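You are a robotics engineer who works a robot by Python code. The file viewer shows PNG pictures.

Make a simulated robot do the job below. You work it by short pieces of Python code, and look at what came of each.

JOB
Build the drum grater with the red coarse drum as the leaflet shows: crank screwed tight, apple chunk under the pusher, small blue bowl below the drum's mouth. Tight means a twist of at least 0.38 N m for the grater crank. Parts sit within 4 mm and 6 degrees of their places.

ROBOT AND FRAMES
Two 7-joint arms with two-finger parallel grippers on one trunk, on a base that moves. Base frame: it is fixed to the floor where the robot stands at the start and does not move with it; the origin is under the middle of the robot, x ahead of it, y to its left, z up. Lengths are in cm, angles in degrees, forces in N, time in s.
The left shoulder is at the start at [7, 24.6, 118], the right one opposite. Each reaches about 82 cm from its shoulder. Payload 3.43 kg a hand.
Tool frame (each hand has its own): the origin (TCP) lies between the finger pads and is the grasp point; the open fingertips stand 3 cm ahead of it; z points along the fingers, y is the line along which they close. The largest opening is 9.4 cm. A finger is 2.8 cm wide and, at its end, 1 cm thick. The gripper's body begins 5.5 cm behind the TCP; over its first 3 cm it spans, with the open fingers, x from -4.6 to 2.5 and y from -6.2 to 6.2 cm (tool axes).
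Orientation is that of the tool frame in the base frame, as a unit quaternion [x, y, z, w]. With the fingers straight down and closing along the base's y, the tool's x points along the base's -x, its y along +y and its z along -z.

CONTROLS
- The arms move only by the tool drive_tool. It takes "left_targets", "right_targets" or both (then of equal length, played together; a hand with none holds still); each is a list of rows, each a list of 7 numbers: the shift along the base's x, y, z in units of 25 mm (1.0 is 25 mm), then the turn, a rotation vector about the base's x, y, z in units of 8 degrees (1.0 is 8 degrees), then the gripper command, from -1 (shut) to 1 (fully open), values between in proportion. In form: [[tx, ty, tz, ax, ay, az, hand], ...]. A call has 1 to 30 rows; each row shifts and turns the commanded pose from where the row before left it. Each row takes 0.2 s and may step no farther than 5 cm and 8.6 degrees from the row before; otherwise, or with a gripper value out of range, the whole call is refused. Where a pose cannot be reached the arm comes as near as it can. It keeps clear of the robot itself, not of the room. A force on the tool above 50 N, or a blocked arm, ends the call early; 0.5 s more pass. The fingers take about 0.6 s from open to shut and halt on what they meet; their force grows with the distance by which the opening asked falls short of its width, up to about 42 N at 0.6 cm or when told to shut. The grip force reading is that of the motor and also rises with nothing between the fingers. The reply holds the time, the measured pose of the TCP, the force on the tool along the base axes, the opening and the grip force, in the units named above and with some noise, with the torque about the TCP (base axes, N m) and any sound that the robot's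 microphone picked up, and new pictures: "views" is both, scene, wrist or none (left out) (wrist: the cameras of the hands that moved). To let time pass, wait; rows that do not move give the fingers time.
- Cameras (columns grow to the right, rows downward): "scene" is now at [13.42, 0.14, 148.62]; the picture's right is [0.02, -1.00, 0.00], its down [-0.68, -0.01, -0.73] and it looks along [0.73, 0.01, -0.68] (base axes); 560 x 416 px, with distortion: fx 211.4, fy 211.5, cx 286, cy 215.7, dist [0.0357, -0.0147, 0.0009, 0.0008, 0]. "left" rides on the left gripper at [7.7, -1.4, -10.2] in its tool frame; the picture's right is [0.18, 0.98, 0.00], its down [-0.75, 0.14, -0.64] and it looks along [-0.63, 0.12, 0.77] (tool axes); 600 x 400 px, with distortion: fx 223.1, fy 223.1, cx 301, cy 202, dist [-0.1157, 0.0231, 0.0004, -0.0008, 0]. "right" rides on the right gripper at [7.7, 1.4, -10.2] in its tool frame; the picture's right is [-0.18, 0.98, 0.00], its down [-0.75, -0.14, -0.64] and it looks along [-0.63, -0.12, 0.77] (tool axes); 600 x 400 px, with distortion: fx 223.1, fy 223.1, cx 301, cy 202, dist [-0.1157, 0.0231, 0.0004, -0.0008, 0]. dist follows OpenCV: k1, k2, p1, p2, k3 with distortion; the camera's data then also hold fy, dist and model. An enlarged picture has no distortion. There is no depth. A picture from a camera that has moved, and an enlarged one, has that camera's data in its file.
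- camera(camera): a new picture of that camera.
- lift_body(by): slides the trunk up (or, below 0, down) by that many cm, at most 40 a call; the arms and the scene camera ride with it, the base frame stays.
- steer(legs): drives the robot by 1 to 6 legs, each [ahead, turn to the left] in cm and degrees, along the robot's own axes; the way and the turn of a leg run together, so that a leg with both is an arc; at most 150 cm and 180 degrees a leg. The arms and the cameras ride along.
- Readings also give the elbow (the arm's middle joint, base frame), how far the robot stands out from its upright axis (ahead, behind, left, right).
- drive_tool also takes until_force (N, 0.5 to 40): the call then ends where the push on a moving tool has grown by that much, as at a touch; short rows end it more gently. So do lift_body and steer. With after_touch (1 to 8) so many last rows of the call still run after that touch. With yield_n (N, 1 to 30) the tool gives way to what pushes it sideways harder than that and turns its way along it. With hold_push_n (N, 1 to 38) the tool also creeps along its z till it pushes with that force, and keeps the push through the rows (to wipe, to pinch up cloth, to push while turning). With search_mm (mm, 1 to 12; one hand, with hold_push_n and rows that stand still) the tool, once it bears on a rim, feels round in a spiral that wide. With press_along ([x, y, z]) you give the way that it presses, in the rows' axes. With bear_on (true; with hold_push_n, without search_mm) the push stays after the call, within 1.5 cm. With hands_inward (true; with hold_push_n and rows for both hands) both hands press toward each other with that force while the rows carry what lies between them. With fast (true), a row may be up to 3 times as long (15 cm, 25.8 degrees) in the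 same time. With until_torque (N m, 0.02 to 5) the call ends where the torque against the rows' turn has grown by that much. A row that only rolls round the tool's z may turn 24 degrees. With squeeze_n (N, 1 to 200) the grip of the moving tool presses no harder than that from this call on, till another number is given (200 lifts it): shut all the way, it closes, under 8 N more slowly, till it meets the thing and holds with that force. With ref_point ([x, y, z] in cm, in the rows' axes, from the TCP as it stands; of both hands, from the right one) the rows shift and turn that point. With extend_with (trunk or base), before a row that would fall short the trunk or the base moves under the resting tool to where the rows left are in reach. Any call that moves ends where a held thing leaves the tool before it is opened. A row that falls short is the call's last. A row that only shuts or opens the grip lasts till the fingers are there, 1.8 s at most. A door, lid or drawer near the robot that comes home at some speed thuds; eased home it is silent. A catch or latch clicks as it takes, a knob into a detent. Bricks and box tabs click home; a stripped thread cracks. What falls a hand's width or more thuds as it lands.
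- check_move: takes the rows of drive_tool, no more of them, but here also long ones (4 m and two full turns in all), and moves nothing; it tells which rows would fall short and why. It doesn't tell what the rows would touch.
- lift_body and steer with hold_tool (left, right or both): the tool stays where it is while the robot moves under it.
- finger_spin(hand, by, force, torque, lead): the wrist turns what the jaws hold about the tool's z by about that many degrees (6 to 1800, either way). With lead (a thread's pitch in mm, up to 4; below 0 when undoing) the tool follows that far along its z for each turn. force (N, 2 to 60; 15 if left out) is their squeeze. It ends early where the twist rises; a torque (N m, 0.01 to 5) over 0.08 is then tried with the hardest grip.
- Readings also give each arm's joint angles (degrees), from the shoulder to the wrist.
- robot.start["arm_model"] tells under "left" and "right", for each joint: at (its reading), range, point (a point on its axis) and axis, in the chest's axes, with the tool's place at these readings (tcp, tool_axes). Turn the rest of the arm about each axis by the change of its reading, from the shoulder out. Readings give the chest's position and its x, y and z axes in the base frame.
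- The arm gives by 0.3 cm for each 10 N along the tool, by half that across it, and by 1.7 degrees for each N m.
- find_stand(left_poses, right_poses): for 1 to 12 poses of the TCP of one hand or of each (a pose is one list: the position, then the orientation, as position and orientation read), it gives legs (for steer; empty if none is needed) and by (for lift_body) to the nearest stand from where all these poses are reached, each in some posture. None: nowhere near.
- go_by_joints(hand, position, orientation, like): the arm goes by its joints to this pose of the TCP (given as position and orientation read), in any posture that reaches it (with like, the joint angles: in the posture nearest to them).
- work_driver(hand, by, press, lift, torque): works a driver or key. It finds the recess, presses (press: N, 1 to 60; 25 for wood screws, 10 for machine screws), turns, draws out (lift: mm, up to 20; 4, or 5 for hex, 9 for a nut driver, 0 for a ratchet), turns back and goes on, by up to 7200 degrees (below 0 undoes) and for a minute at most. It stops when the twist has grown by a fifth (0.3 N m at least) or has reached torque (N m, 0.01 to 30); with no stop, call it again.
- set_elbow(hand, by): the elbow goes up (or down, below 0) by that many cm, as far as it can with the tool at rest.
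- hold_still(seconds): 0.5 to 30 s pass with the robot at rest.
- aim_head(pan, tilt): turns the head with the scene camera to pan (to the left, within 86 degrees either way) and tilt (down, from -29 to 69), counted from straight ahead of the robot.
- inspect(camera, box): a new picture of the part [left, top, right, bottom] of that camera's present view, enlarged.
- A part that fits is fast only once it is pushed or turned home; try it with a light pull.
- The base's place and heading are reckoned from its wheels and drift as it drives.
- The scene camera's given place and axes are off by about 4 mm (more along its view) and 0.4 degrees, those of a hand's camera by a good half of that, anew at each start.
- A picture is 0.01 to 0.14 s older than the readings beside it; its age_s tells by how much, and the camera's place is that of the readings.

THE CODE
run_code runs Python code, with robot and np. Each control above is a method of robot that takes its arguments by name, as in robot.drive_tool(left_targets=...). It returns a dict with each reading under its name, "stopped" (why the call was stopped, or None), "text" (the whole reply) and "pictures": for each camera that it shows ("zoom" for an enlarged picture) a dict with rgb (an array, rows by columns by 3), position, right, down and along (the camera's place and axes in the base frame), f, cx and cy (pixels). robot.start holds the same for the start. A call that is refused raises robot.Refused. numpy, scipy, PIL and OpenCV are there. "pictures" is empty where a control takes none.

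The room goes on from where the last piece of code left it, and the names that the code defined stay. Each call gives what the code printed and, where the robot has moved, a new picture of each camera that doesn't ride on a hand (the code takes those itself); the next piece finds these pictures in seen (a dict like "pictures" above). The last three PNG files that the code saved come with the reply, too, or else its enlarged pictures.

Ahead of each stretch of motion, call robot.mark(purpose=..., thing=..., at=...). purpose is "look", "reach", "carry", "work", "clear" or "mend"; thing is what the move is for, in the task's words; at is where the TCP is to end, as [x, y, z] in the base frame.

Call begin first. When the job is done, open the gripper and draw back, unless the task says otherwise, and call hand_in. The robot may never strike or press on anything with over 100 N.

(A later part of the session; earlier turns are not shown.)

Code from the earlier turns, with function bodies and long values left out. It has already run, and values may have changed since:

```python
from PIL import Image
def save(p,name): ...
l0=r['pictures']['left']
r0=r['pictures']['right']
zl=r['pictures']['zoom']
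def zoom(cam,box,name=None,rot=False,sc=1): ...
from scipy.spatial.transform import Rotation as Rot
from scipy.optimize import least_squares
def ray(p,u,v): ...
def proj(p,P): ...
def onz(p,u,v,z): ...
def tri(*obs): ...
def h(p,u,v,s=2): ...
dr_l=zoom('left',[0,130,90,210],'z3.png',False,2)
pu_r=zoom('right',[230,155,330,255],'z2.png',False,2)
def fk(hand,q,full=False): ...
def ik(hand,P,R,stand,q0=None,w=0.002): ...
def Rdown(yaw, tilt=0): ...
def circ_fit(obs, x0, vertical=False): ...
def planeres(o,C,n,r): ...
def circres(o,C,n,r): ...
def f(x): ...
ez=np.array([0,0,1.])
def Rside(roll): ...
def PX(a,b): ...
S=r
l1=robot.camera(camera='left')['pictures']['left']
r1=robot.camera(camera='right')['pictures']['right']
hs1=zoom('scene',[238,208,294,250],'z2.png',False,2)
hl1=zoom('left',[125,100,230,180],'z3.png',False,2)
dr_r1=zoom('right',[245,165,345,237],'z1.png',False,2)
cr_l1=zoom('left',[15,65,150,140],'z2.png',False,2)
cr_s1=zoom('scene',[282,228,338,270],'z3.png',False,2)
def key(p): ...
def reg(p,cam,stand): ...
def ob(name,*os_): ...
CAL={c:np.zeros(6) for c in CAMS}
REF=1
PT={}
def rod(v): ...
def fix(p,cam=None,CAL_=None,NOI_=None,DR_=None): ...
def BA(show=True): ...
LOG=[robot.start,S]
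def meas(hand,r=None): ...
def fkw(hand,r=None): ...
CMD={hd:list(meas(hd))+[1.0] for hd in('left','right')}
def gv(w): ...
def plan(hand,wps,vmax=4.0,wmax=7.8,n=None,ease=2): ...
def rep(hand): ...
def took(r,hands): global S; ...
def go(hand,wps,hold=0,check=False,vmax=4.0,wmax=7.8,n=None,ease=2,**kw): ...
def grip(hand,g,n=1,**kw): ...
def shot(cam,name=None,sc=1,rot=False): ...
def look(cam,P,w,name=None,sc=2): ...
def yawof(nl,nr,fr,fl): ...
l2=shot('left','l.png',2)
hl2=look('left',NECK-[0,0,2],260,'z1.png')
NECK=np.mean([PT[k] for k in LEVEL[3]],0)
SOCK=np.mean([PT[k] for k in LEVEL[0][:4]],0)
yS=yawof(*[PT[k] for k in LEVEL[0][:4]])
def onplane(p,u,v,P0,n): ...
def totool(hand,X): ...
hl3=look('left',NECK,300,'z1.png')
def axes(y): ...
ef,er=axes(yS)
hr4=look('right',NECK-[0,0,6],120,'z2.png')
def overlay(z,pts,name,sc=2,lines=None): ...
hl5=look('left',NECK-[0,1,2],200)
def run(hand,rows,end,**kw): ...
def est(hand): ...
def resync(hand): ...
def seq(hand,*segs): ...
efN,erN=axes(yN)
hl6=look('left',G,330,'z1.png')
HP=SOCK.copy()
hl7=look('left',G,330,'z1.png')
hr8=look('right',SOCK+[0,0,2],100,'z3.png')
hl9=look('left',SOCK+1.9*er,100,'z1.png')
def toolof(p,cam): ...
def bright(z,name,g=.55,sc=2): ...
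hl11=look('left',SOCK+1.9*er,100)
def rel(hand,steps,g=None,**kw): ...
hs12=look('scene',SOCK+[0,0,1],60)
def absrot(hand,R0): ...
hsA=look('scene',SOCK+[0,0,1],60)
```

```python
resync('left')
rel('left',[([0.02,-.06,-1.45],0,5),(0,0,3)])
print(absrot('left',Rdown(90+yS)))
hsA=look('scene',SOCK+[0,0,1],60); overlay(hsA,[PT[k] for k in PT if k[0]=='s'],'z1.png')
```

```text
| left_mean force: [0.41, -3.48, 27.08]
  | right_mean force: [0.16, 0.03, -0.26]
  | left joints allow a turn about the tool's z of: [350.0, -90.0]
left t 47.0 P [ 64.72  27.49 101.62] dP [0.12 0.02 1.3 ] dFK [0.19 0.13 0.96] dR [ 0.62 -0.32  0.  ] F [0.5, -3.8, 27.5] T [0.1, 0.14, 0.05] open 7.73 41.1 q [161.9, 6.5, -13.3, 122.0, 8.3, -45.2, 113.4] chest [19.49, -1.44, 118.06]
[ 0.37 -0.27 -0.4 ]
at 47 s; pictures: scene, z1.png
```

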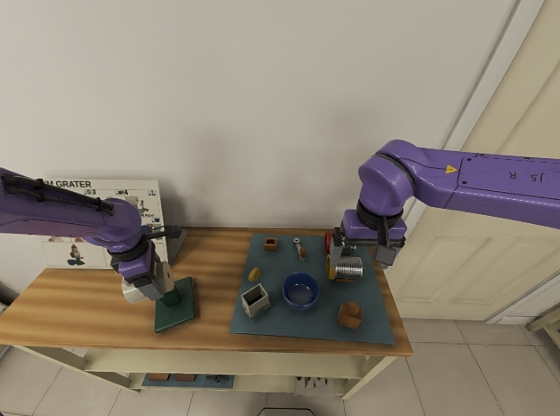

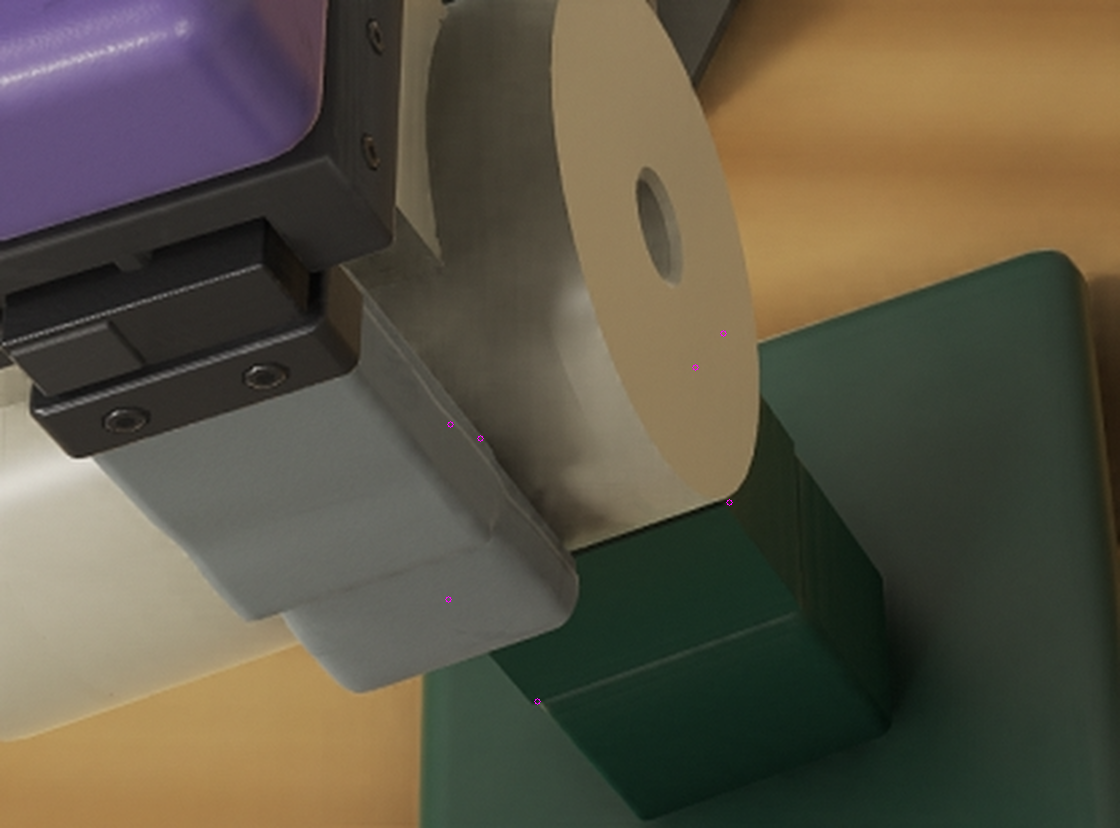

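```python
def H_(z,pts): 
    fz=fix(z); return [h(fz,*p) for p in pts]
def lineres(o,C,n,r):
    O,d=ray(*o); m=np.cross(d,n); m/=np.linalg.norm(m); return abs((C-O)@m)-r
def ptres(o,X):
    O,d=ray(*o); return np.cross(X-O,d)
front=H_(dr_l,[(535,600),(560,508),(625,440),(760,391),(850,415),(902,515),(870,630),(780,712),(670,738)])+H_(cr_l1,[(144,335),(165,252),(220,205),(297,186),(420,215),(520,305),(579,455),(550,555),(430,613),(300,583),(185,470)])+H_(cr_s1,[(897,67),(868,150),(858,300),(864,430),(886,497),(920,300)])+H_(dr_r1,[(941,286),(968,490),(980,600),(986,705)])
back=H_(dr_l,[(434,575),(470,470),(560,397),(470,675)])+H_(cr_l1,[(34,300),(60,225),(80,455),(165,540)])+H_(dr_r1,[(851,292),(862,450),(879,600),(895,712)])
body=H_(dr_r1,[(830,318),(430,362),(460,730),(880,690)])
tip=H_(dr_r1,[(336,557)])
def nv(a,b): return np.array([np.cos(b)*np.sin(a),-np.cos(b)*np.cos(a),np.sin(b)])
def f(x):
    n=nv(*np.radians(x[3:5])); C=x[:3]
    return np.r_[[circres(o,C,n,x[5]) for o in front],[circres(o,C+x[6]*n,n,x[5]) for o in back],[lineres(o,C,n,x[7]) for o in body],ptres(tip[0],C+x[8]*n)]
s=least_squares(f,[79.3,-21.3,91.3,-9,0,3.8,1.6,3.4,11.4],loss='soft_l1',f_scale=.05); print(s.x,s.fun); DRM=s.x
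yf=H_(zl,[(121,380),(150,318),(230,289),(310,310),(347,380),(320,452),(235,487),(150,452)])+H_(pu_r,[(764,529),(767,600),(768,670)])+H_(dr_r1,[(932,5),(944,140),(949,260)])+H_(cr_s1,[(940,518),(910,590),(899,720)])
s=least_squares(lambda x:[circres(o,x[:3],nv(np.radians(x[3]),0),DRM[5]) for o in yf],[69.5,-20,91.3,-9],loss='soft_l1',f_scale=.05); print(s.x,s.fun); YD=s.x
fz=fix(dr_r1); n=nv(*np.radians(DRM[3:5])); vd=DRM[:3]-fz['position']; vd-=n*(vd@n); vd/=np.linalg.norm(vd); sd=np.cross(vd,n)
for nm,(u,v) in {'tipA':(336,537),'tipB':(338,578),'thr0A':(350,527),'thr1A':(372,526),'thr1B':(376,579),'bossA':(385,513),'bossB':(388,585),'end':(402,552)}.items():
    X=onplane(*h(fz,u,v),DRM[:3],vd)-DRM[:3]; print(nm,round(X@n,2),round(X@sd,2))
```

```text
[ 79.52 -21.46  91.36  -9.17   0.2    3.84   1.6    3.37  11.45] [ 0.01  0.07  0.03  0.01  0.02 -0.01  0.03  0.03 -0.03 -0.01  0.   -0.03 -0.04  0.01 -0.05 -0.01 -0.   -0.02  0.04 -0.02 -0.02 -0.04 -0.01 -0.01  0.01  0.01
 -0.03 -0.02 -0.03 -0.03 -0.01  0.04  0.   -0.02 -0.02 -0.03  0.01  0.02  0.05  0.04  0.03  0.02 -0.01  0.   -0.01  0.02  0.    0.   -0.  ]
[ 69.6  -19.84  91.31  -9.24] [ 0.    0.05 -0.03  0.1  -0.01 -0.02 -0.01 -0.05  0.03 -0.03 -0.03 -0.03 -0.03 -0.08  0.03  0.01  0.01]
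tipA 11.41 0.37
tipB 11.45 -0.38
thr0A 11.14 0.52
thr1A 10.73 0.5
thr1B 10.75 -0.47
bossA 10.46 0.71
bossB 10.54 -0.61
end 10.22 -0.03
at 47 s; pictures: none, as the robot has not moved
```

```python
nD=nv(np.radians(DRM[3]),0)
def drumgrasp(t):
    R=Rdown(90+DRM[3],t); corner=DRM[:3]+1.6*nD+[0,0,-.55]
    return corner-1.4*R[:,0]-2.9*R[:,2],R
print(CMD['left'][0])
for t in (30,35,40):
    Gd,Rd=drumgrasp(t); print(t,Gd)
    rows,end=seq('left',([([64.7,27.4,110],None,1),([70,12,111],Rdown(98,10),1),(Gd+[0,1,10],Rd,gv(9)),(Gd,Rd,gv(9))],{}))
    print(len(rows),robot.check_move(left_targets=rows)['text'])
    print(ik('left',Gd,Rd,(19.8,-1.15,-6.55,118),[110,-15,20,45,30,-60,110]))
```

```text
[ 64.6   27.47 100.32]
30 [ 79.69 -20.41  92.62]
20 every row is in reach
(array([ 94.64, -22.35,  19.56,  24.61,  31.46, -70.38, 123.79]), np.float64(0.0034961887216957447))
35 [ 79.71 -20.26  92.38]
20 every row is in reach
(array([ 96.08, -19.39,  22.46,  30.08,  33.56, -65.66, 117.22]), np.float64(0.001768382677198278))
40 [ 79.74 -20.14  92.13]
20 every row is in reach
(array([ 95.93, -16.57,  25.5 ,  33.24,  35.56, -62.69, 111.27]), np.float64(0.0010884938071358803))
at 47 s; pictures: scene
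```

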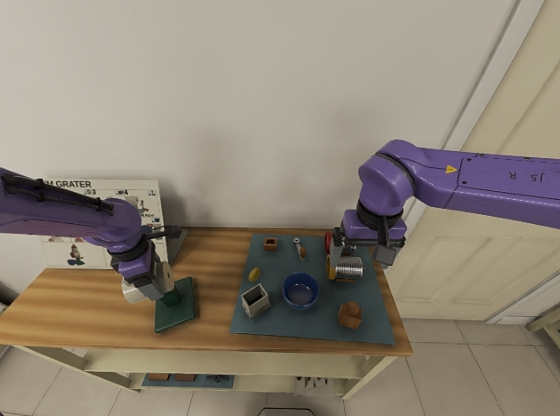

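```python
Gd,Rd=drumgrasp(35)
robot.mark(purpose='clear',thing='grater housing',at=[64.7,27.4,110])
P=CMD['left'][0]
rows=[[0,0,.6/2.5,0,0,0,-1],[0,0,.55/2.5,0,0,0,1],[0,0,0,0,0,0,1]]
CMD['left']=[P+[0,0,1.15],CMD['left'][1],1.]
rr,end=plan('left',[([64.7,27.4,110],None,1)],vmax=3,ease=1)
run('left',rows+rr,end)
hlB=look('left',SOCK+[0,0,7],220,'z1.png'); hlB2=look('left',SOCK-1.75*er+[0,0,10.3],150); hsB=look('scene',SOCK-1.5*er+[0,0,5],80,'z2.png')
robot.mark(purpose='reach',thing='red coarse drum',at=Gd.tolist())
go('left',[([68,18,111.5],Rdown(101,8),1),(Gd+[0,0,6.5],Rd,gv(8.9))])
dlC=look('left',DRM[:3]+4*nD,260,'z3.png')
```

```text
| left joints allow a turn about the tool's z of: [280.0, -50.0]
left t 49.0 P [ 64.76  27.65 110.11] dP [0.06 0.25 0.11] dFK [ 0.19  0.11 -0.01] dR [ 0.25 -0.04  0.41] F [-0.9, 0.2, -0.4] T [0.01, -0.03, 0.02] open 9.4 0.1 q [169.6, -7.2, -19.2, 118.3, 29.8, -64.0, 106.2] chest [19.79, -1.03, 118.15]
  | left joints allow a turn about the tool's z of: [310.0, -50.0]
left t 52.9 P [ 79.82 -20.    98.79] dP [ 0.11  0.26 -0.09] dFK [ 0.1   0.23 -0.18] dR [0.25 0.13 0.19] F [0.8, 0.4, -0.7] T [0.01, 0.01, -0.01] open 8.8 0.0 q [106.1, -17.6, 24.7, 37.2, 34.7, -68.0, 120.7] chest [19.77, -1.07, 118.16]
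at 53 s; pictures: scene, z1.png, z2.png, z3.png
```

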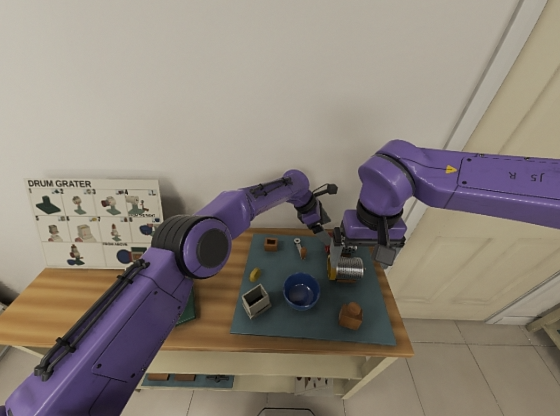

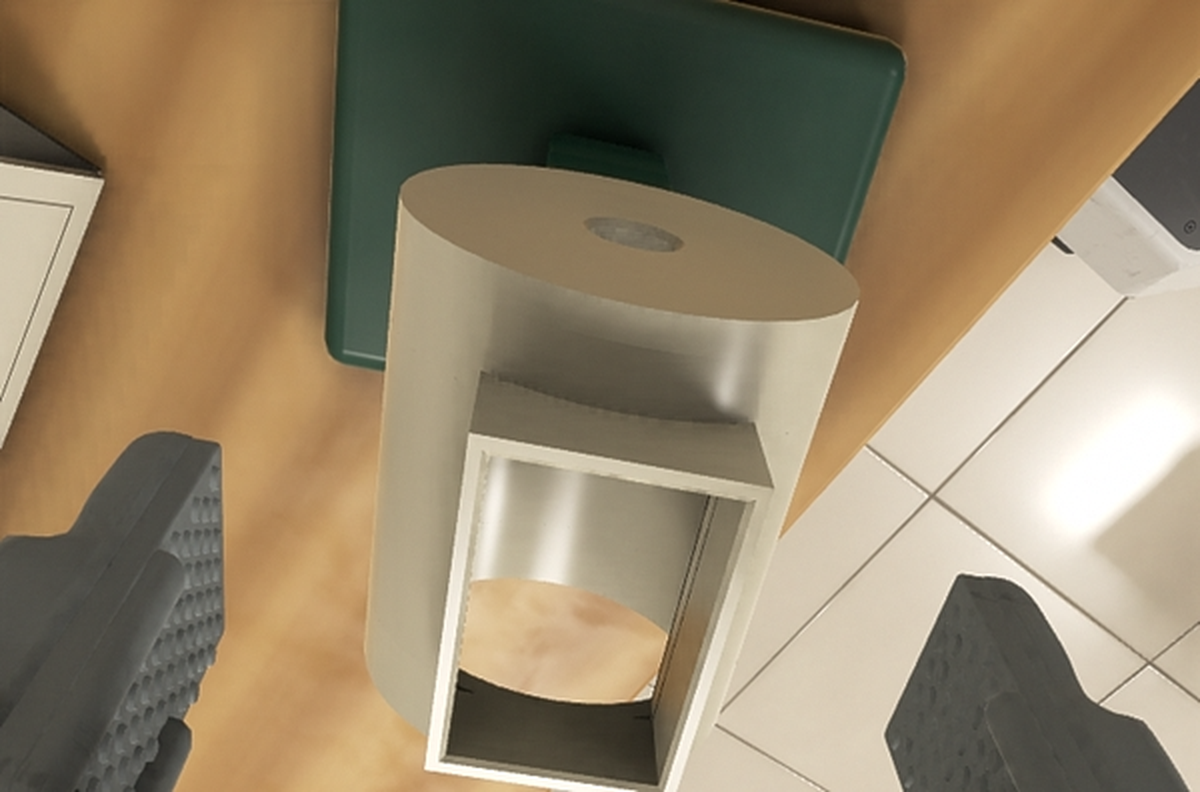

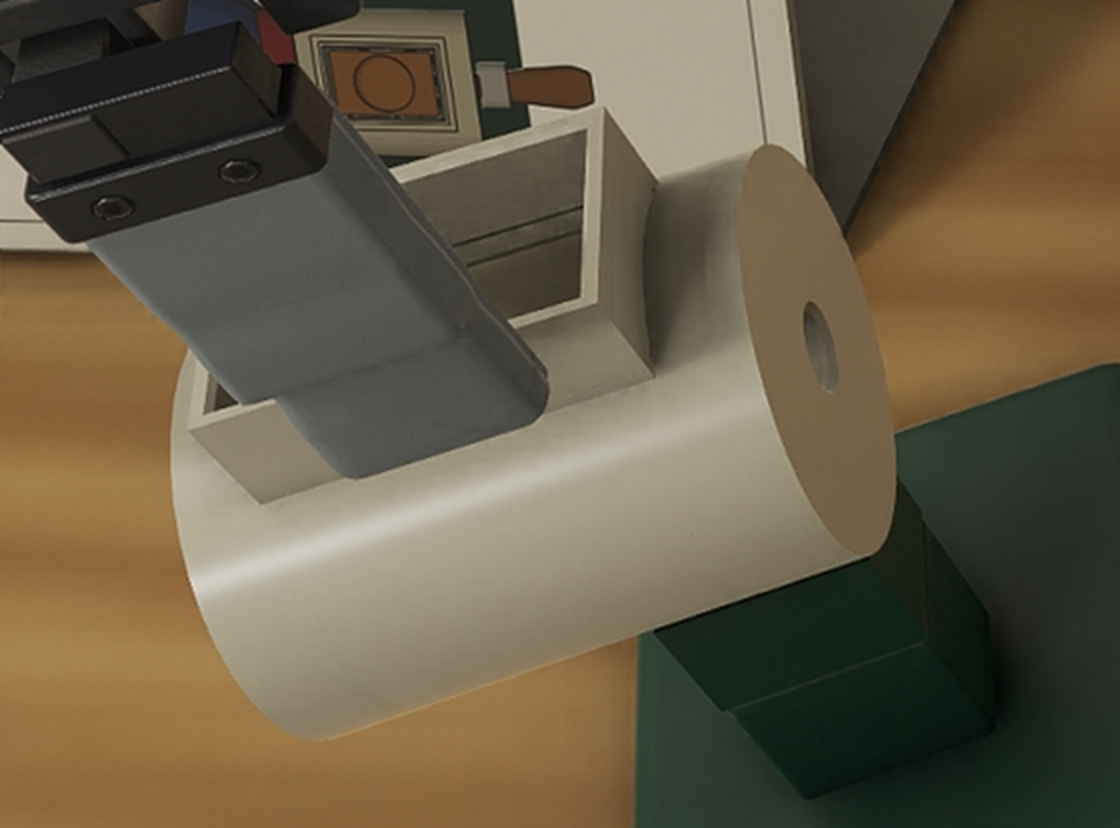

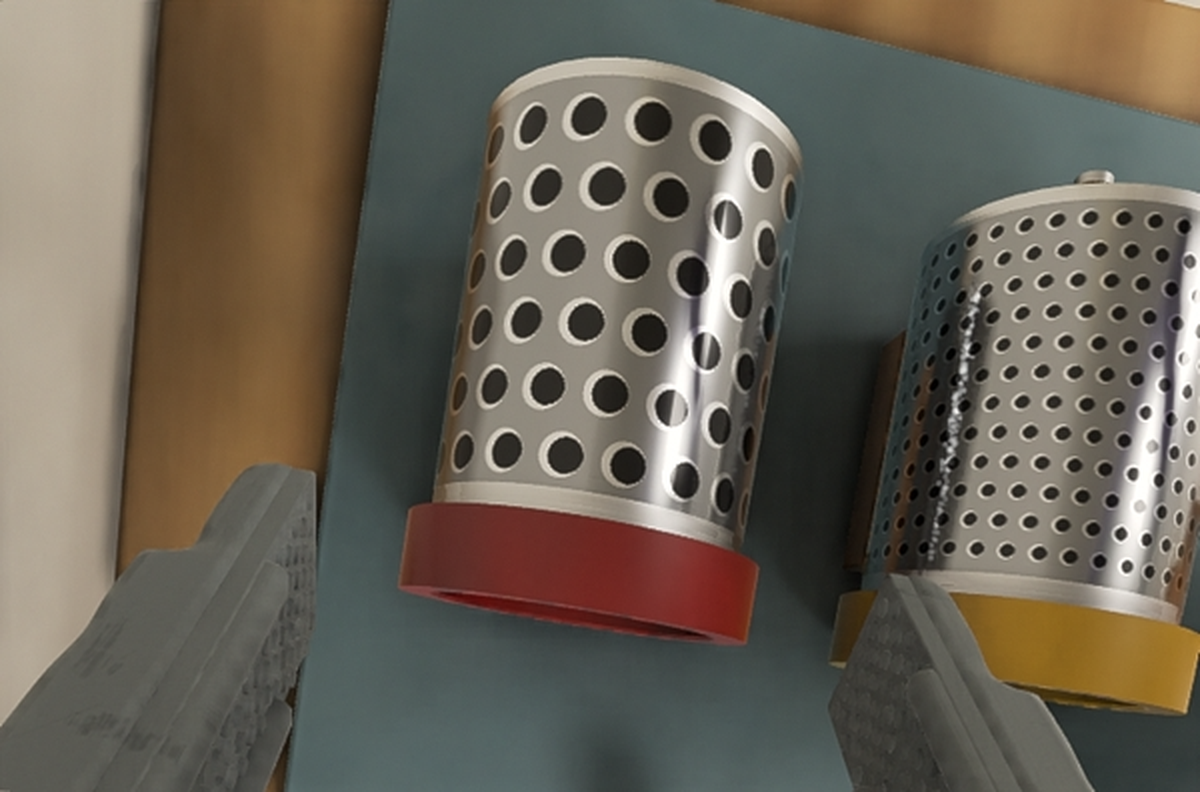

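```python
SMP={'left':[],'right':[]}
def sample(p,cam,r):
    P,R=meas(cam,r); SMP[cam].append((R.T@(np.array(p['position'])-P),R.T@np.stack([p['right'],p['down'],p['along']],1)))
for z in (l0,l1,l2,hl3,hl5,hl6,hl7,hl9,hl11,hlB,dlC):
    r=min(LOG,key=lambda r:np.linalg.norm(meas('left',r)[0]+meas('left',r)[1]@[7.7,-1.4,-10.2]-z['position'])); sample(z,'left',r)
sample(r0,'right',LOG[0]); sample(r1,'right',LOG[1]); sample(hr4,'right',LOG[5]); sample(hr8,'right',LOG[9])
for c in SMP: print(c,np.mean([s[0] for s in SMP[c]],0),np.std([s[0] for s in SMP[c]],0),np.mean([s[1] for s in SMP[c]],0).round(4).tolist())
Rl=Rot.from_matrix(np.array([s[1] for s in SMP['left']])).mean().as_matrix()
M=np.diag([1,-1,1.]); Rr=M@Rl@np.diag([-1,1,1.])
MOUNT={'left':(np.array([7.67,-1.43,-10.23]),Rl),'right':(np.array([7.67,1.43,-10.23]),Rr)}
def intool(z,cam):
    o,R=MOUNT[cam]; e=CAL[cam]; o=o+R@e[:3]; R=R@rod(np.radians(e[3:])); q=dict(z); q.update(position=o,right=R[:,0],down=R[:,1],along=R[:,2]); return q
def atpose(z,cam,P,R):
    q=intool(z,cam); q.update(position=P+R@q['position'],right=R@q['right'],down=R@q['down'],along=R@q['along']); return q
fz=atpose(dlC,'left',CMD['left'][0],CMD['left'][1])
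def HH(fz,pts): return [h(fz,*p) for p in pts]
fr_=HH(fz,[(399,585),(470,591),(570,604),(670,622),(747,642)]); bk_=HH(fz,[(409,508),(470,502),(570,511),(670,531),(759,566)]); bd_=HH(fz,[(433,498),(489,120),(802,165),(741,548)]); en_=HH(fz,[(540,68),(620,56),(700,70),(770,112)])
def f(x):
    n=nv(np.radians(x[3]),np.radians(x[4])); C=x[:3]
    return np.r_[[circres(o,C,n,x[5]) for o in fr_],[circres(o,C+1.6*n,n,x[5]) for o in bk_],[lineres(o,C,n,x[6]) for o in bd_],[circres(o,C+x[7]*n,n,x[6]) for o in en_],(x[2]-91.45)*.3,x[4]*.05]
s=least_squares(f,[79.3,-21.3,91.3,-9,0,3.8,3.4,9.8]); print(s.x,s.fun,DRM); DR2=s.x
```

```text
left [  7.63  -1.44 -10.22] [0.08 0.1  0.09] [[0.1843, -0.7534, -0.6312], [0.9829, 0.1409, 0.1188], [-0.0005, -0.6423, 0.7665]]
right [  7.67   1.51 -10.25] [0.02 0.02 0.04] [[-0.1809, -0.7531, -0.6325], [0.9836, -0.1384, -0.1164], [0.0001, -0.6432, 0.7657]]
[ 79.43 -21.7   91.44  -9.42  -0.31   3.81   3.31   9.61] [ 0.02 -0.01  0.   -0.    0.01 -0.   -0.01  0.01 -0.01 -0.01  0.02 -0.02 -0.03  0.04 -0.    0.    0.02 -0.01 -0.   -0.02] [ 79.52 -21.46  91.36  -9.17   0.2    3.84   1.6    3.37  11.45]
at 53 s; pictures: none, as the robot has not moved
```

```python
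CMD['left'][0]=CMD['left'][0]+[.09,.24,-.08]; CMD['left'][1]=rod(np.radians([.25,.1,.25]))@CMD['left'][1]
go('left',[(Gd,Rd,None)],vmax=2)
grip('left',-1)
dlD=look('left',DRM[:3]+4*nD,300,'z1.png'); dsD=look('scene',DRM[:3],70,'z2.png'); drD=look('right',DRM[:3]+4*nD,110,'z3.png')
```

```text
| left joints allow a turn about the tool's z of: [300.0, -60.0]
left t 54.5 P [ 79.58 -20.34  92.47] dP [-0.13 -0.08  0.09] dFK [-0.06 -0.05  0.06] dR [0.2  0.23 0.25] F [1.1, 0.7, -1.1] T [0.01, 0.05, -0.01] open 8.8 0.1 q [96.5, -19.2, 22.7, 30.9, 33.3, -65.2, 117.4] chest [19.8, -1.07, 118.16]
  | left_mean force: [-0.39, 0.19, 0.19]
  | right_mean force: [-0.01, 0.21, -0.48]
  | left joints allow a turn about the tool's z of: [300.0, -60.0]
left t 55.6 P [ 79.59 -20.36  92.44] dP [-0.12 -0.1   0.06] dFK [-0.1  -0.1  -0.01] dR [ 0.08 -0.06  0.09] F [-0.9, -0.1, 0.2] T [0.0, -0.03, 0.01] open 7.57 42.1 q [96.7, -19.2, 22.7, 31.4, 33.2, -64.6, 116.9] chest [19.78, -1.06, 118.16]
at 56 s; pictures: scene, z1.png, z2.png, z3.png
```

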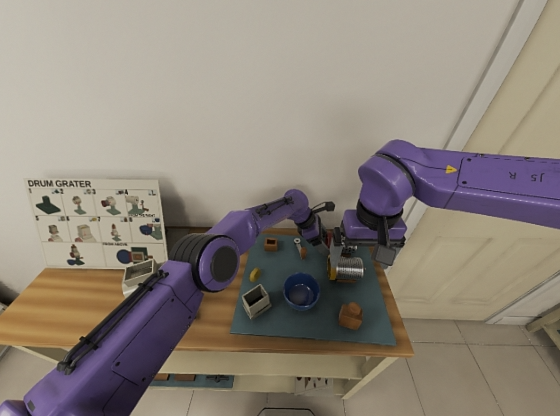

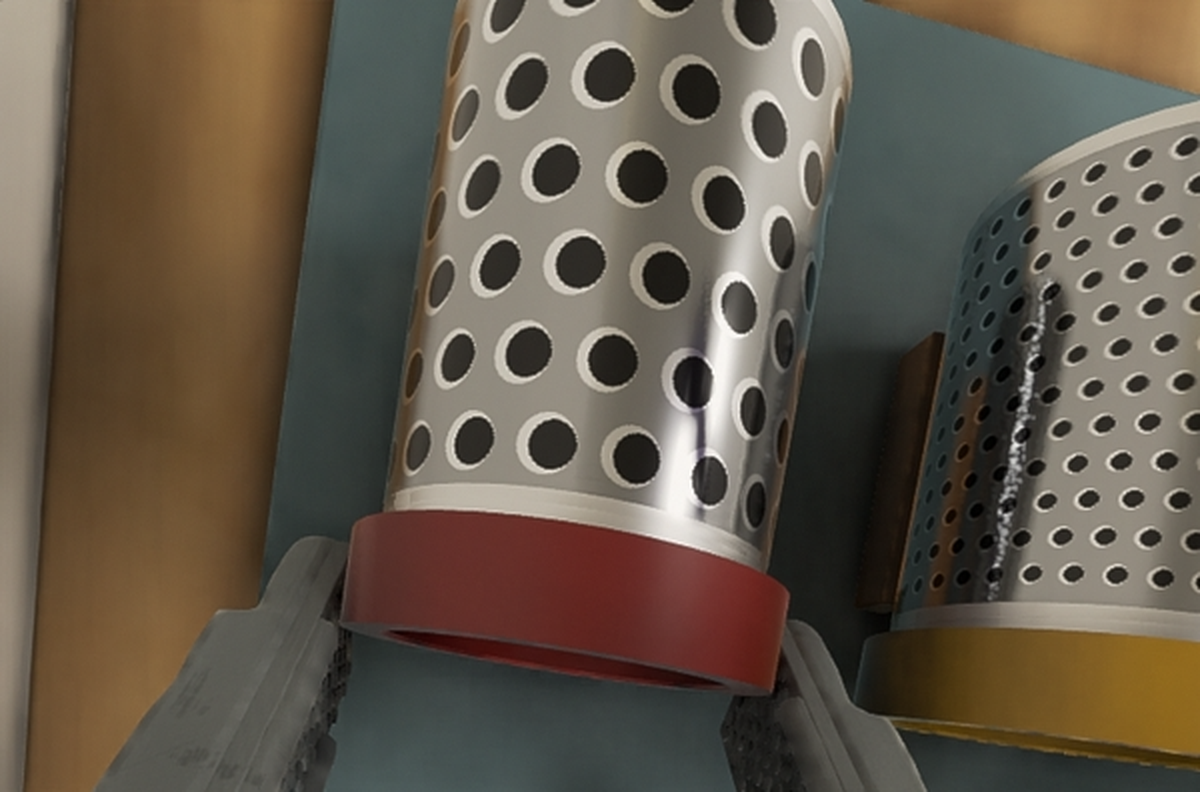

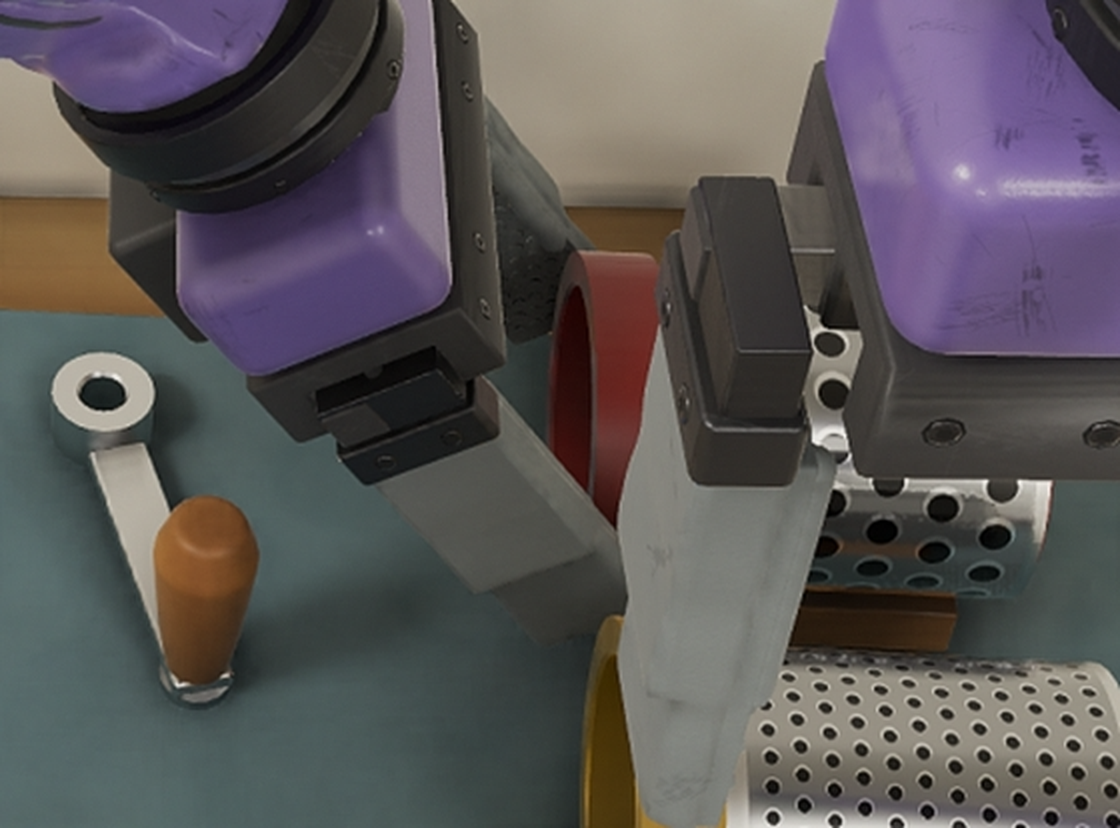

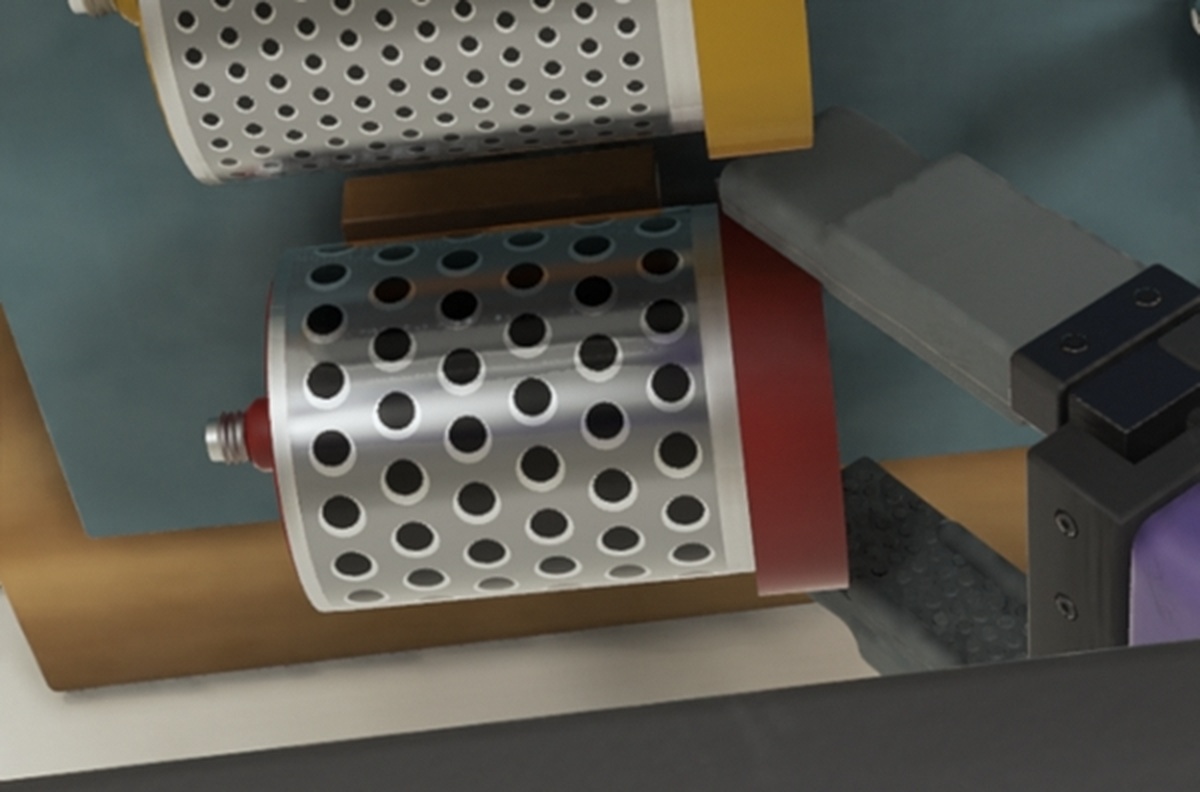

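```python
BOXD=[150,0,450,200]
dA=zoom('left',BOXD); reg(dA,'left',REF)
AX=SOCK+[0,0,4.8]
robot.mark(purpose='carry',thing='red coarse drum',at=(AX-8.75*er+[0,0,1.05]).tolist())
go('left',[(Gd+[0,0,3],None,None)],vmax=1.2,hold=2)
dB=zoom('left',BOXD,'z1.png',False,2); reg(dB,'left',REF)
Image.fromarray(np.clip(128+2*(dB['rgb'].astype(int)-dA['rgb']),0,255).astype(np.uint8)).resize((1200,792)).save('z2.png')
drE=look('right',DRM[:3]+4*nD+[0,0,3],110,'z3.png')
```

```text
| left_mean force: [0.02, 0.34, -0.86]
  | right_mean force: [-0.06, 0.14, 0.0]
  | left joints allow a turn about the tool's z of: [310.0, -50.0]
left t 57.1 P [ 79.55 -20.21  95.36] dP [-0.16  0.05 -0.02] dFK [-0.23 -0.11 -0.02] dR [ 0.15 -0.1   0.27] F [-0.3, 0.0, -0.8] T [0.07, -0.01, 0.02] open 7.57 41.6 q [102.2, -18.4, 23.8, 36.1, 33.9, -64.9, 118.1] chest [19.81, -1.08, 118.16]
at 57 s; pictures: scene, z1.png, z2.png, z3.png
```

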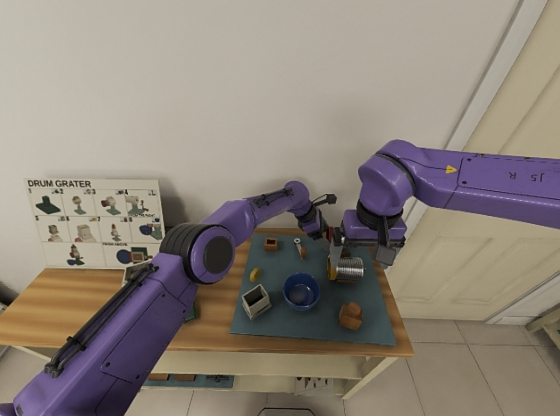

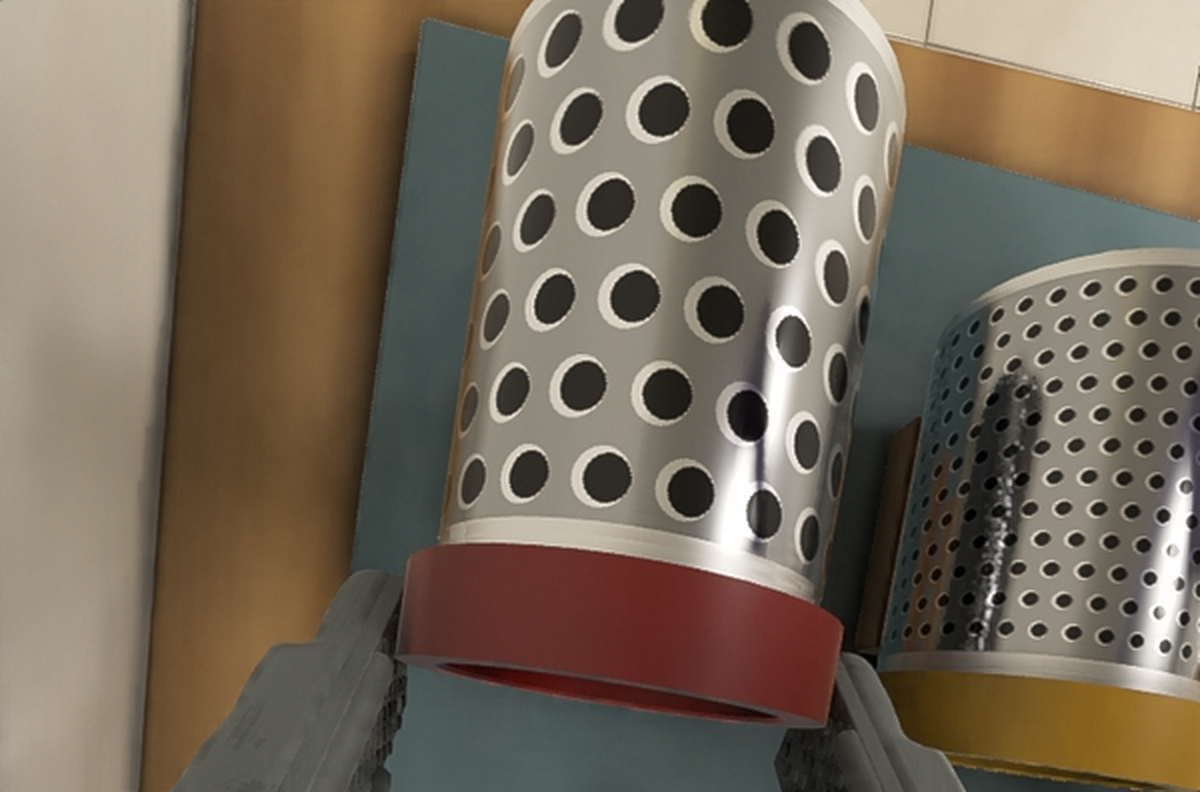

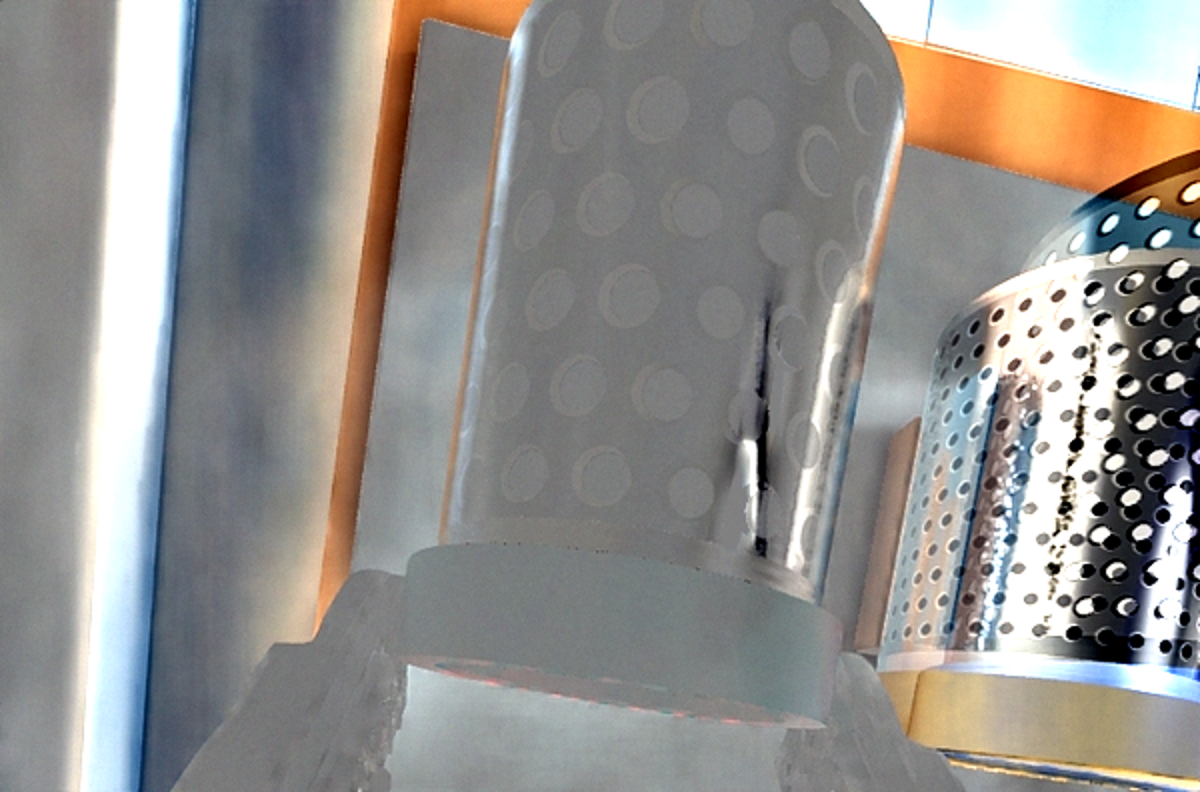

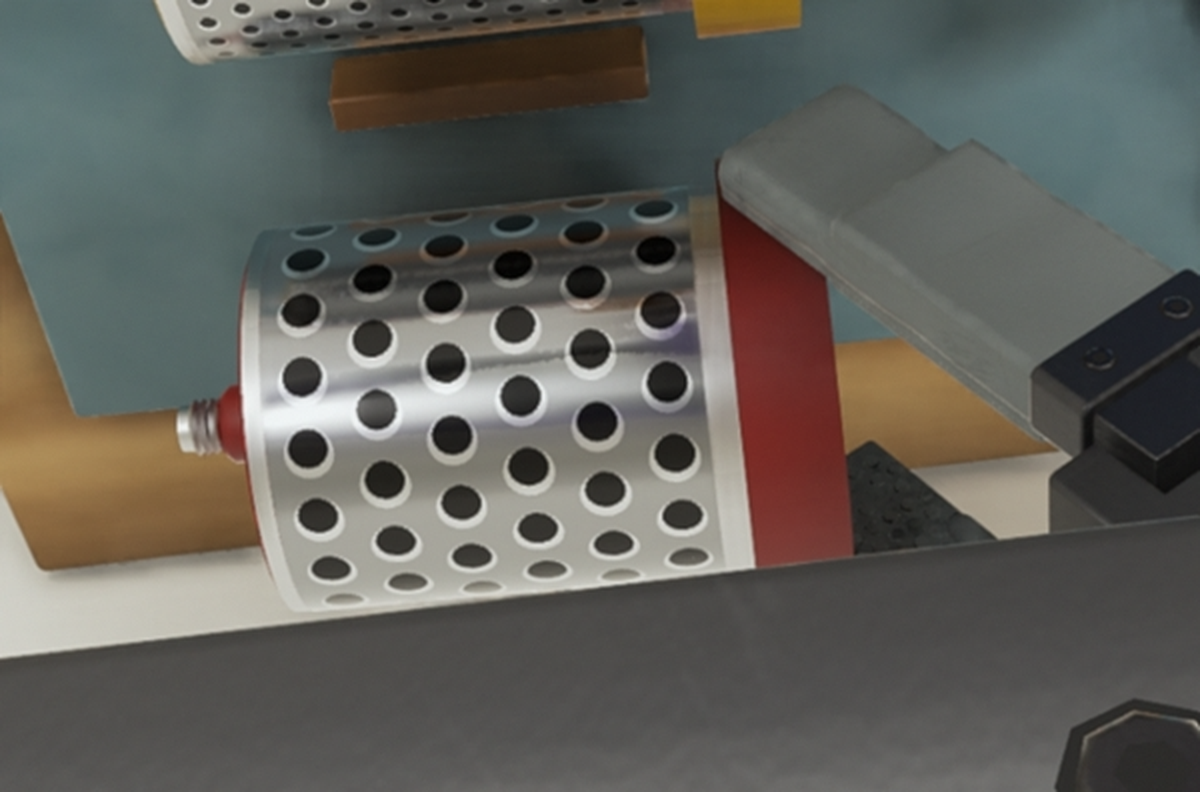

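```python
def circres(o,C,n,r):
    n=n/np.linalg.norm(n); a=np.cross(n,[.3,.2,.9]); a/=np.linalg.norm(a); b=np.cross(n,a); O,d=ray(*o)
    th=np.linspace(0,2*np.pi,361)[:,None]
    for k in range(3):
        X=C+r*(np.cos(th)*a+np.sin(th)*b); D=np.cross(X-O,d); i=np.argmin((D**2).sum(1)); st=th[1,0]-th[0,0]; Xi=X[i]; th=np.linspace(th[i,0]-st,th[i,0]+st,41)[:,None]
    tg=np.cross(n,Xi-C); m=np.cross(d,tg); m/=np.linalg.norm(m)
    return (Xi-O)@m
# housing shape, from the pictures in its block
N0=NECK+1.75*erN
mo=H_(hl1,[(880,500),(889,385),(925,280),(985,224),(1022,270),(1034,360)]); mi=H_(hl1,[(892,495),(903,400),(935,305),(985,255),(1020,300)])
eo=H_(hl1,[(355,83),(290,113),(235,190),(205,330),(222,470)])+H_(hl2,[(457,120),(500,107),(620,121),(750,156),(822,197),(770,208),(650,193),(520,157)])+H_(hs1,[(810,266),(790,380),(778,560),(790,711),(812,560),(820,400)])
hc=H_(hl2,[(643,154)])
def f(x):
    C=N0-[0,0,x[0]]
    return np.r_[[circres(o,C+x[1]*erN,erN,x[3]) for o in mo],[circres(o,C+x[1]*erN,erN,x[4]) for o in mi],[circres(o,C+x[2]*erN,erN,x[3]) for o in eo],ptres(hc[0],C+x[2]*erN)]
s=least_squares(f,[5.55,-5.9,2.75,3.88,3.5],loss='soft_l1',f_scale=.04); print('hN,aM,aE,Ro,Ri',s.x,s.fun); HM=s.x
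def hframe(x):
    R=rod(np.radians(x[3:6]))@np.stack([ef,er,ez],1); return x[:3],R
NC={'nl':[-2.135,-4.75],'nr':[-2.135,1.25],'fr':[2.135,1.25],'fl':[2.135,-4.75]}
def fithouse(corners,ends=(),sides=(),mouth=(),holes=(),x0=None,prior=None):
    def f(x):
        C,R=hframe(x); n=R[:,1]
        r=[ptres(o,C+R@np.r_[NC[k],HM[0]]) for k,o in corners]+[[circres(o,C+HM[2]*n,n,HM[3]) for o in ends],[lineres(o,C,n,HM[3]) for o in sides],[circres(o,C+HM[1]*n,n,HM[3]) for o in mouth]]+[ptres(o,C+HM[2]*n) for o in holes]
        if prior is not None: r.append(prior(x))
        return np.concatenate(r)
    s=least_squares(f,np.r_[AX,0,0,0] if x0 is None else x0,loss='soft_l1',f_scale=.04); C,R=hframe(s.x)
    print('house: off ef,er,z',np.array([(C-SOCK)@ef,(C-SOCK)@er,C[2]]),'rot about ef,er,z',np.array([s.x[3:]@ef,s.x[3:]@er,s.x[5]]),'rms',np.sqrt((s.fun**2).mean()).round(3)); return s.x
fa,fb=fix(hlB),fix(hsB)
cA=[('fr',h(fa,470,433)),('nr',h(fa,773,488)),('fl',h(fa,425,770))]; cB=[('nl',h(fb,189,431)),('nr',h(fb,598,303)),('fr',h(fb,604,106))]
eA=HH(fa,[(400,193),(490,164),(620,179),(780,235),(859,298),(780,321),(630,302),(470,250)]); eB=HH(fb,[(767,144),(738,210),(760,370),(810,495),(865,556),(896,480),(875,320),(820,195)])
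sA=HH(fa,[(397,230),(367,630),(850,335),(722,712)]); sB=HH(fb,[(340,738),(640,635),(850,562),(700,162)]); mB=HH(fb,[(170,440),(195,570),(250,685),(305,738)])
HX=fithouse(cA+cB,eA+eB,sA+sB,mB,HH(fa,[(634,234)])+HH(fb,[(820,347)]))
_=fithouse(cA,eA,sA,(),HH(fa,[(634,234)])); _=fithouse(cB,eB,sB,mB,HH(fb,[(820,347)]))
# drum in the tool
fz=intool(dB,'left')
fr_=HH(fz,[(396,656),(480,658),(620,673),(750,700),(827,724)]); bk_=HH(fz,[(410,555),(480,542),(620,553),(750,581),(842,624)]); bd_=HH(fz,[(439,538),(474,290),(508,50),(904,120),(825,600)]); en_=HH(fz,[(528,5),(862,3),(895,50)])
n0=Rd.T@nD; C0=Rd.T@(DRM[:3]-Gd); u0=Rd.T@ez
def f(x):
    n=n0+x[3]*np.array([0,1,0])+x[4]*u0; n/=np.linalg.norm(n); C=x[:3]
    return np.r_[[circres(o,C,n,3.8) for o in fr_],[circres(o,C+1.6*n,n,3.8) for o in bk_],[lineres(o,C,n,x[5]) for o in bd_],[circres(o,C+x[6]*n,n,x[5]) for o in en_]]
s=least_squares(f,np.r_[C0,0,0,3.3,9.6]); print(C0,s.x,np.degrees(s.x[3:5]),s.fun); DT=s.x
```

```text
hN,aM,aE,Ro,Ri [ 5.59 -5.93  2.76  3.89  3.42] [-0.01  0.09  0.05 -0.03  0.01  0.01 -0.02  0.02 -0.   -0.01  0.06 -0.01 -0.01  0.01  0.01  0.    0.01  0.01 -0.04 -0.04  0.01  0.   -0.04 -0.04  0.03  0.04
 -0.01 -0.01  0.02 -0.01  0.01  0.01  0.  ]
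house: off ef,er,z [ -0.13  -0.12 100.37] rot about ef,er,z [-0.1   0.03  0.16] rms 0.073
house: off ef,er,z [ -0.15  -0.3  100.28] rot about ef,er,z [ 0.21 -0.4   0.02] rms 0.026
house: off ef,er,z [ -0.04  -0.1  100.26] rot about ef,er,z [-0.11  0.21  0.18] rms 0.025
[ 0.4  -0.    1.53] [ 0.24 -0.04  1.6   0.01 -0.02  3.38  9.72] [ 0.3  -1.09] [ 0.01 -0.    0.04  0.01  0.01  0.03 -0.01 -0.03 -0.03 -0.01 -0.01 -0.01 -0.01 -0.02  0.03  0.01 -0.02  0.02]
at 57 s; pictures: none, as the robot has not moved
```

```python
Ct=np.array([.29,-.02,1.52]); nt=n0.copy()
HC=SOCK-.08*ef-.12*er; HC[2]=100.3
Ri=Rdown(90+yS+.1,35)
def drumpose(a,R=Ri): return HC+a*er-R@Ct
print(drumpose(-19),drumpose(-7.55))
wp=[([78.5,-14,106],Rdown(83,35),None),([68,20,113.5],Rdown(98,35),None),(drumpose(-18.5)+[0,0,11],Ri,None),(drumpose(-19.3)+[0,0,2.5],Ri,None),(drumpose(-18.3),Ri,None),(drumpose(-16.7),Ri,None)]
rows,end=plan('left',wp,vmax=4.2); print(len(rows))
print(robot.check_move(left_targets=rows+[list(er*9.2/2.5)+[0,0,0,-1]])['text'])
P,R,_=CMD['left']; q=S['left_joint angles']
for r_ in rows:
    P=P+np.array(r_[:3])*2.5; R=rod(np.radians(np.array(r_[3:6])*8))@R; tp=P+R@(Ct+11.45*nt)-HC
    q,e=ik('left',P,R,(19.8,-1.15,-6.55,118),q); print(P,'tip f,a,z',np.array([tp@ef,tp@er,tp[2]]),q.round(0),round(e,2))
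```

```text
[ 58.78  46.53 101.38] [ 62.2   35.6  101.38]
24
every row is in reach
[ 79.65 -19.77  96.65] tip f,a,z [-5.49 60.65 -4.73] [104. -17.  26.  38.  32. -65. 119.] 0.0
[ 79.48 -18.72  99.15] tip f,a,z [-5.26 59.64 -2.22] [109. -13.  29.  45.  29. -64. 119.] 0.0
[ 79.12 -16.87 102.78] tip f,a,z [-4.92 57.84  1.4 ] [117.  -9.  31.  53.  29. -63. 120.] 0.0
[ 78.56 -14.26 105.83] tip f,a,z [-4.51 55.25  4.45] [122.  -3.  36.  61.  22. -62. 123.] 0.0
[ 77.7  -10.71 107.66] tip f,a,z [-3.86 51.78  6.28] [128.   3.  34.  71.  22. -59. 122.] 0.0
[ 76.67  -7.02 109.08] tip f,a,z [-3.36 48.1   7.71] [134.   9.  33.  80.  20. -57. 122.] 0.0
[ 75.55  -3.27 110.24] tip f,a,z [-2.96 44.31  8.86] [139.  15.  32.  88.  17. -56. 122.] 0.0
[ 74.37   0.52 111.2 ] tip f,a,z [-2.62 40.45  9.82] [144.  21.  29.  94.  15. -56. 122.] 0.0
[ 73.15   4.34 111.98] tip f,a,z [-2.32 36.53 10.6 ] [149.  28.  27. 100.  12. -56. 124.] 0.0
[ 71.9    8.18 112.61] tip f,a,z [-2.04 32.58 11.23] [154.  34.  23. 104.   8. -58. 126.] 0.0
[ 70.63  12.04 113.07] tip f,a,z [-1.77 28.6  11.7 ] [160.  40.  19. 108.   5. -60. 127.] 0.0
[ 69.35  15.91 113.38] tip f,a,z [-1.5  24.59 12.  ] [167.  44.  12. 111.   3. -63. 127.] 0.0
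[ 68.07  19.79 113.5 ] tip f,a,z [-1.2  20.58 12.12] [170.  64.  17. 113. -15. -74. 145.] 0.0
[ 66.77  23.66 113.49] tip f,a,z [-1.   16.53 12.11] [170.  83.  25. 114. -25. -91. 159.] 0.0
[ 65.45  27.53 113.45] tip f,a,z [-0.86 12.48 12.07] [ 170.   95.   32.  114.  -26. -106.  168.] 0.0
[ 64.1   31.39 113.38] tip f,a,z [-0.75  8.42 12.  ] [ 160.  102.   45.  113.  -23. -117.  172.] 0.0
[ 62.75  35.24 113.28] tip f,a,z [-0.65  4.36 11.9 ] [ 149.  106.   58.  112.  -20. -123.  172.] 0.0
[ 61.38  39.09 113.13] tip f,a,z [-0.53  0.3  11.75] [ 143.  109.   66.  109.  -16. -130.  172.] 0.0
[ 60.02  42.93 112.89] tip f,a,z [-0.36 -3.76 11.51] [ 139.  111.   72.  105.  -13. -136.  172.] 0.0
[ 58.86  46.28 111.7 ] tip f,a,z [ 0.02 -7.29 10.32] [ 137.  114.   75.  102.  -13. -140.  171.] 0.0
[ 58.73  46.68 107.63] tip f,a,z [ 0.02 -7.71  6.25] [ 139.  118.   69.  103.  -19. -137.  165.] 0.0
[ 58.7   46.79 103.55] tip f,a,z [ 0.02 -7.83  2.17] [ 142.  123.   63.  104.  -26. -133.  159.] 0.0
[ 59.06  45.63 101.38] tip f,a,z [ 0.02 -6.61  0.  ] [ 143.  124.   59.  106.  -31. -129.  156.] 0.0
[ 59.47  44.33 101.38] tip f,a,z [ 0.02 -5.25  0.  ] [ 143.  124.   58.  108.  -33. -127.  156.] 0.0
at 57 s; pictures: scene
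```

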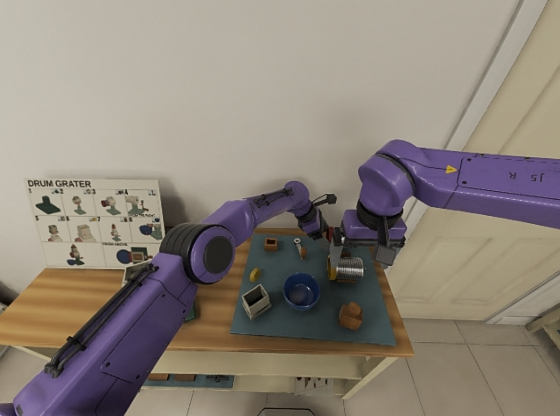

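```python
wp=[([78.5,-14,105.5],Rdown(83,35),None),([68,20,112.8],Rdown(98,35),None),(drumpose(-18.5)+[0,0,10],Ri,None),(drumpose(-19.2)+[0,0,2.5],Ri,None),(drumpose(-18.3),Ri,None),(drumpose(-16.9),Ri,None)]
go('left',wp,vmax=3.8)
print(S['left_elbow'])
dC=zoom('left',BOXD,'z1.png',False,2); reg(dC,'left',REF)
dsF=look('scene',HC-7*er,110,'z2.png'); lF=shot('left','z3.png',2)
```

```text
| left joints allow a turn about the tool's z of: [230.0, -120.0]
left t 63.1 P [ 59.03  44.53 101.32] dP [-0.38  0.01 -0.06] dFK [-0.42 -0.05 -0.02] dR [-0.03 -0.19  0.04] F [0.6, 0.0, -0.2] T [0.08, 0.02, 0.0] open 7.57 41.5 q [147.0, 18.0, -57.3, 107.9, 74.0, -87.5, 49.9] chest [19.79, -0.93, 117.98]
[46.73, 31.73, 139.76]
at 63 s; pictures: scene, z1.png, z2.png, z3.png
```

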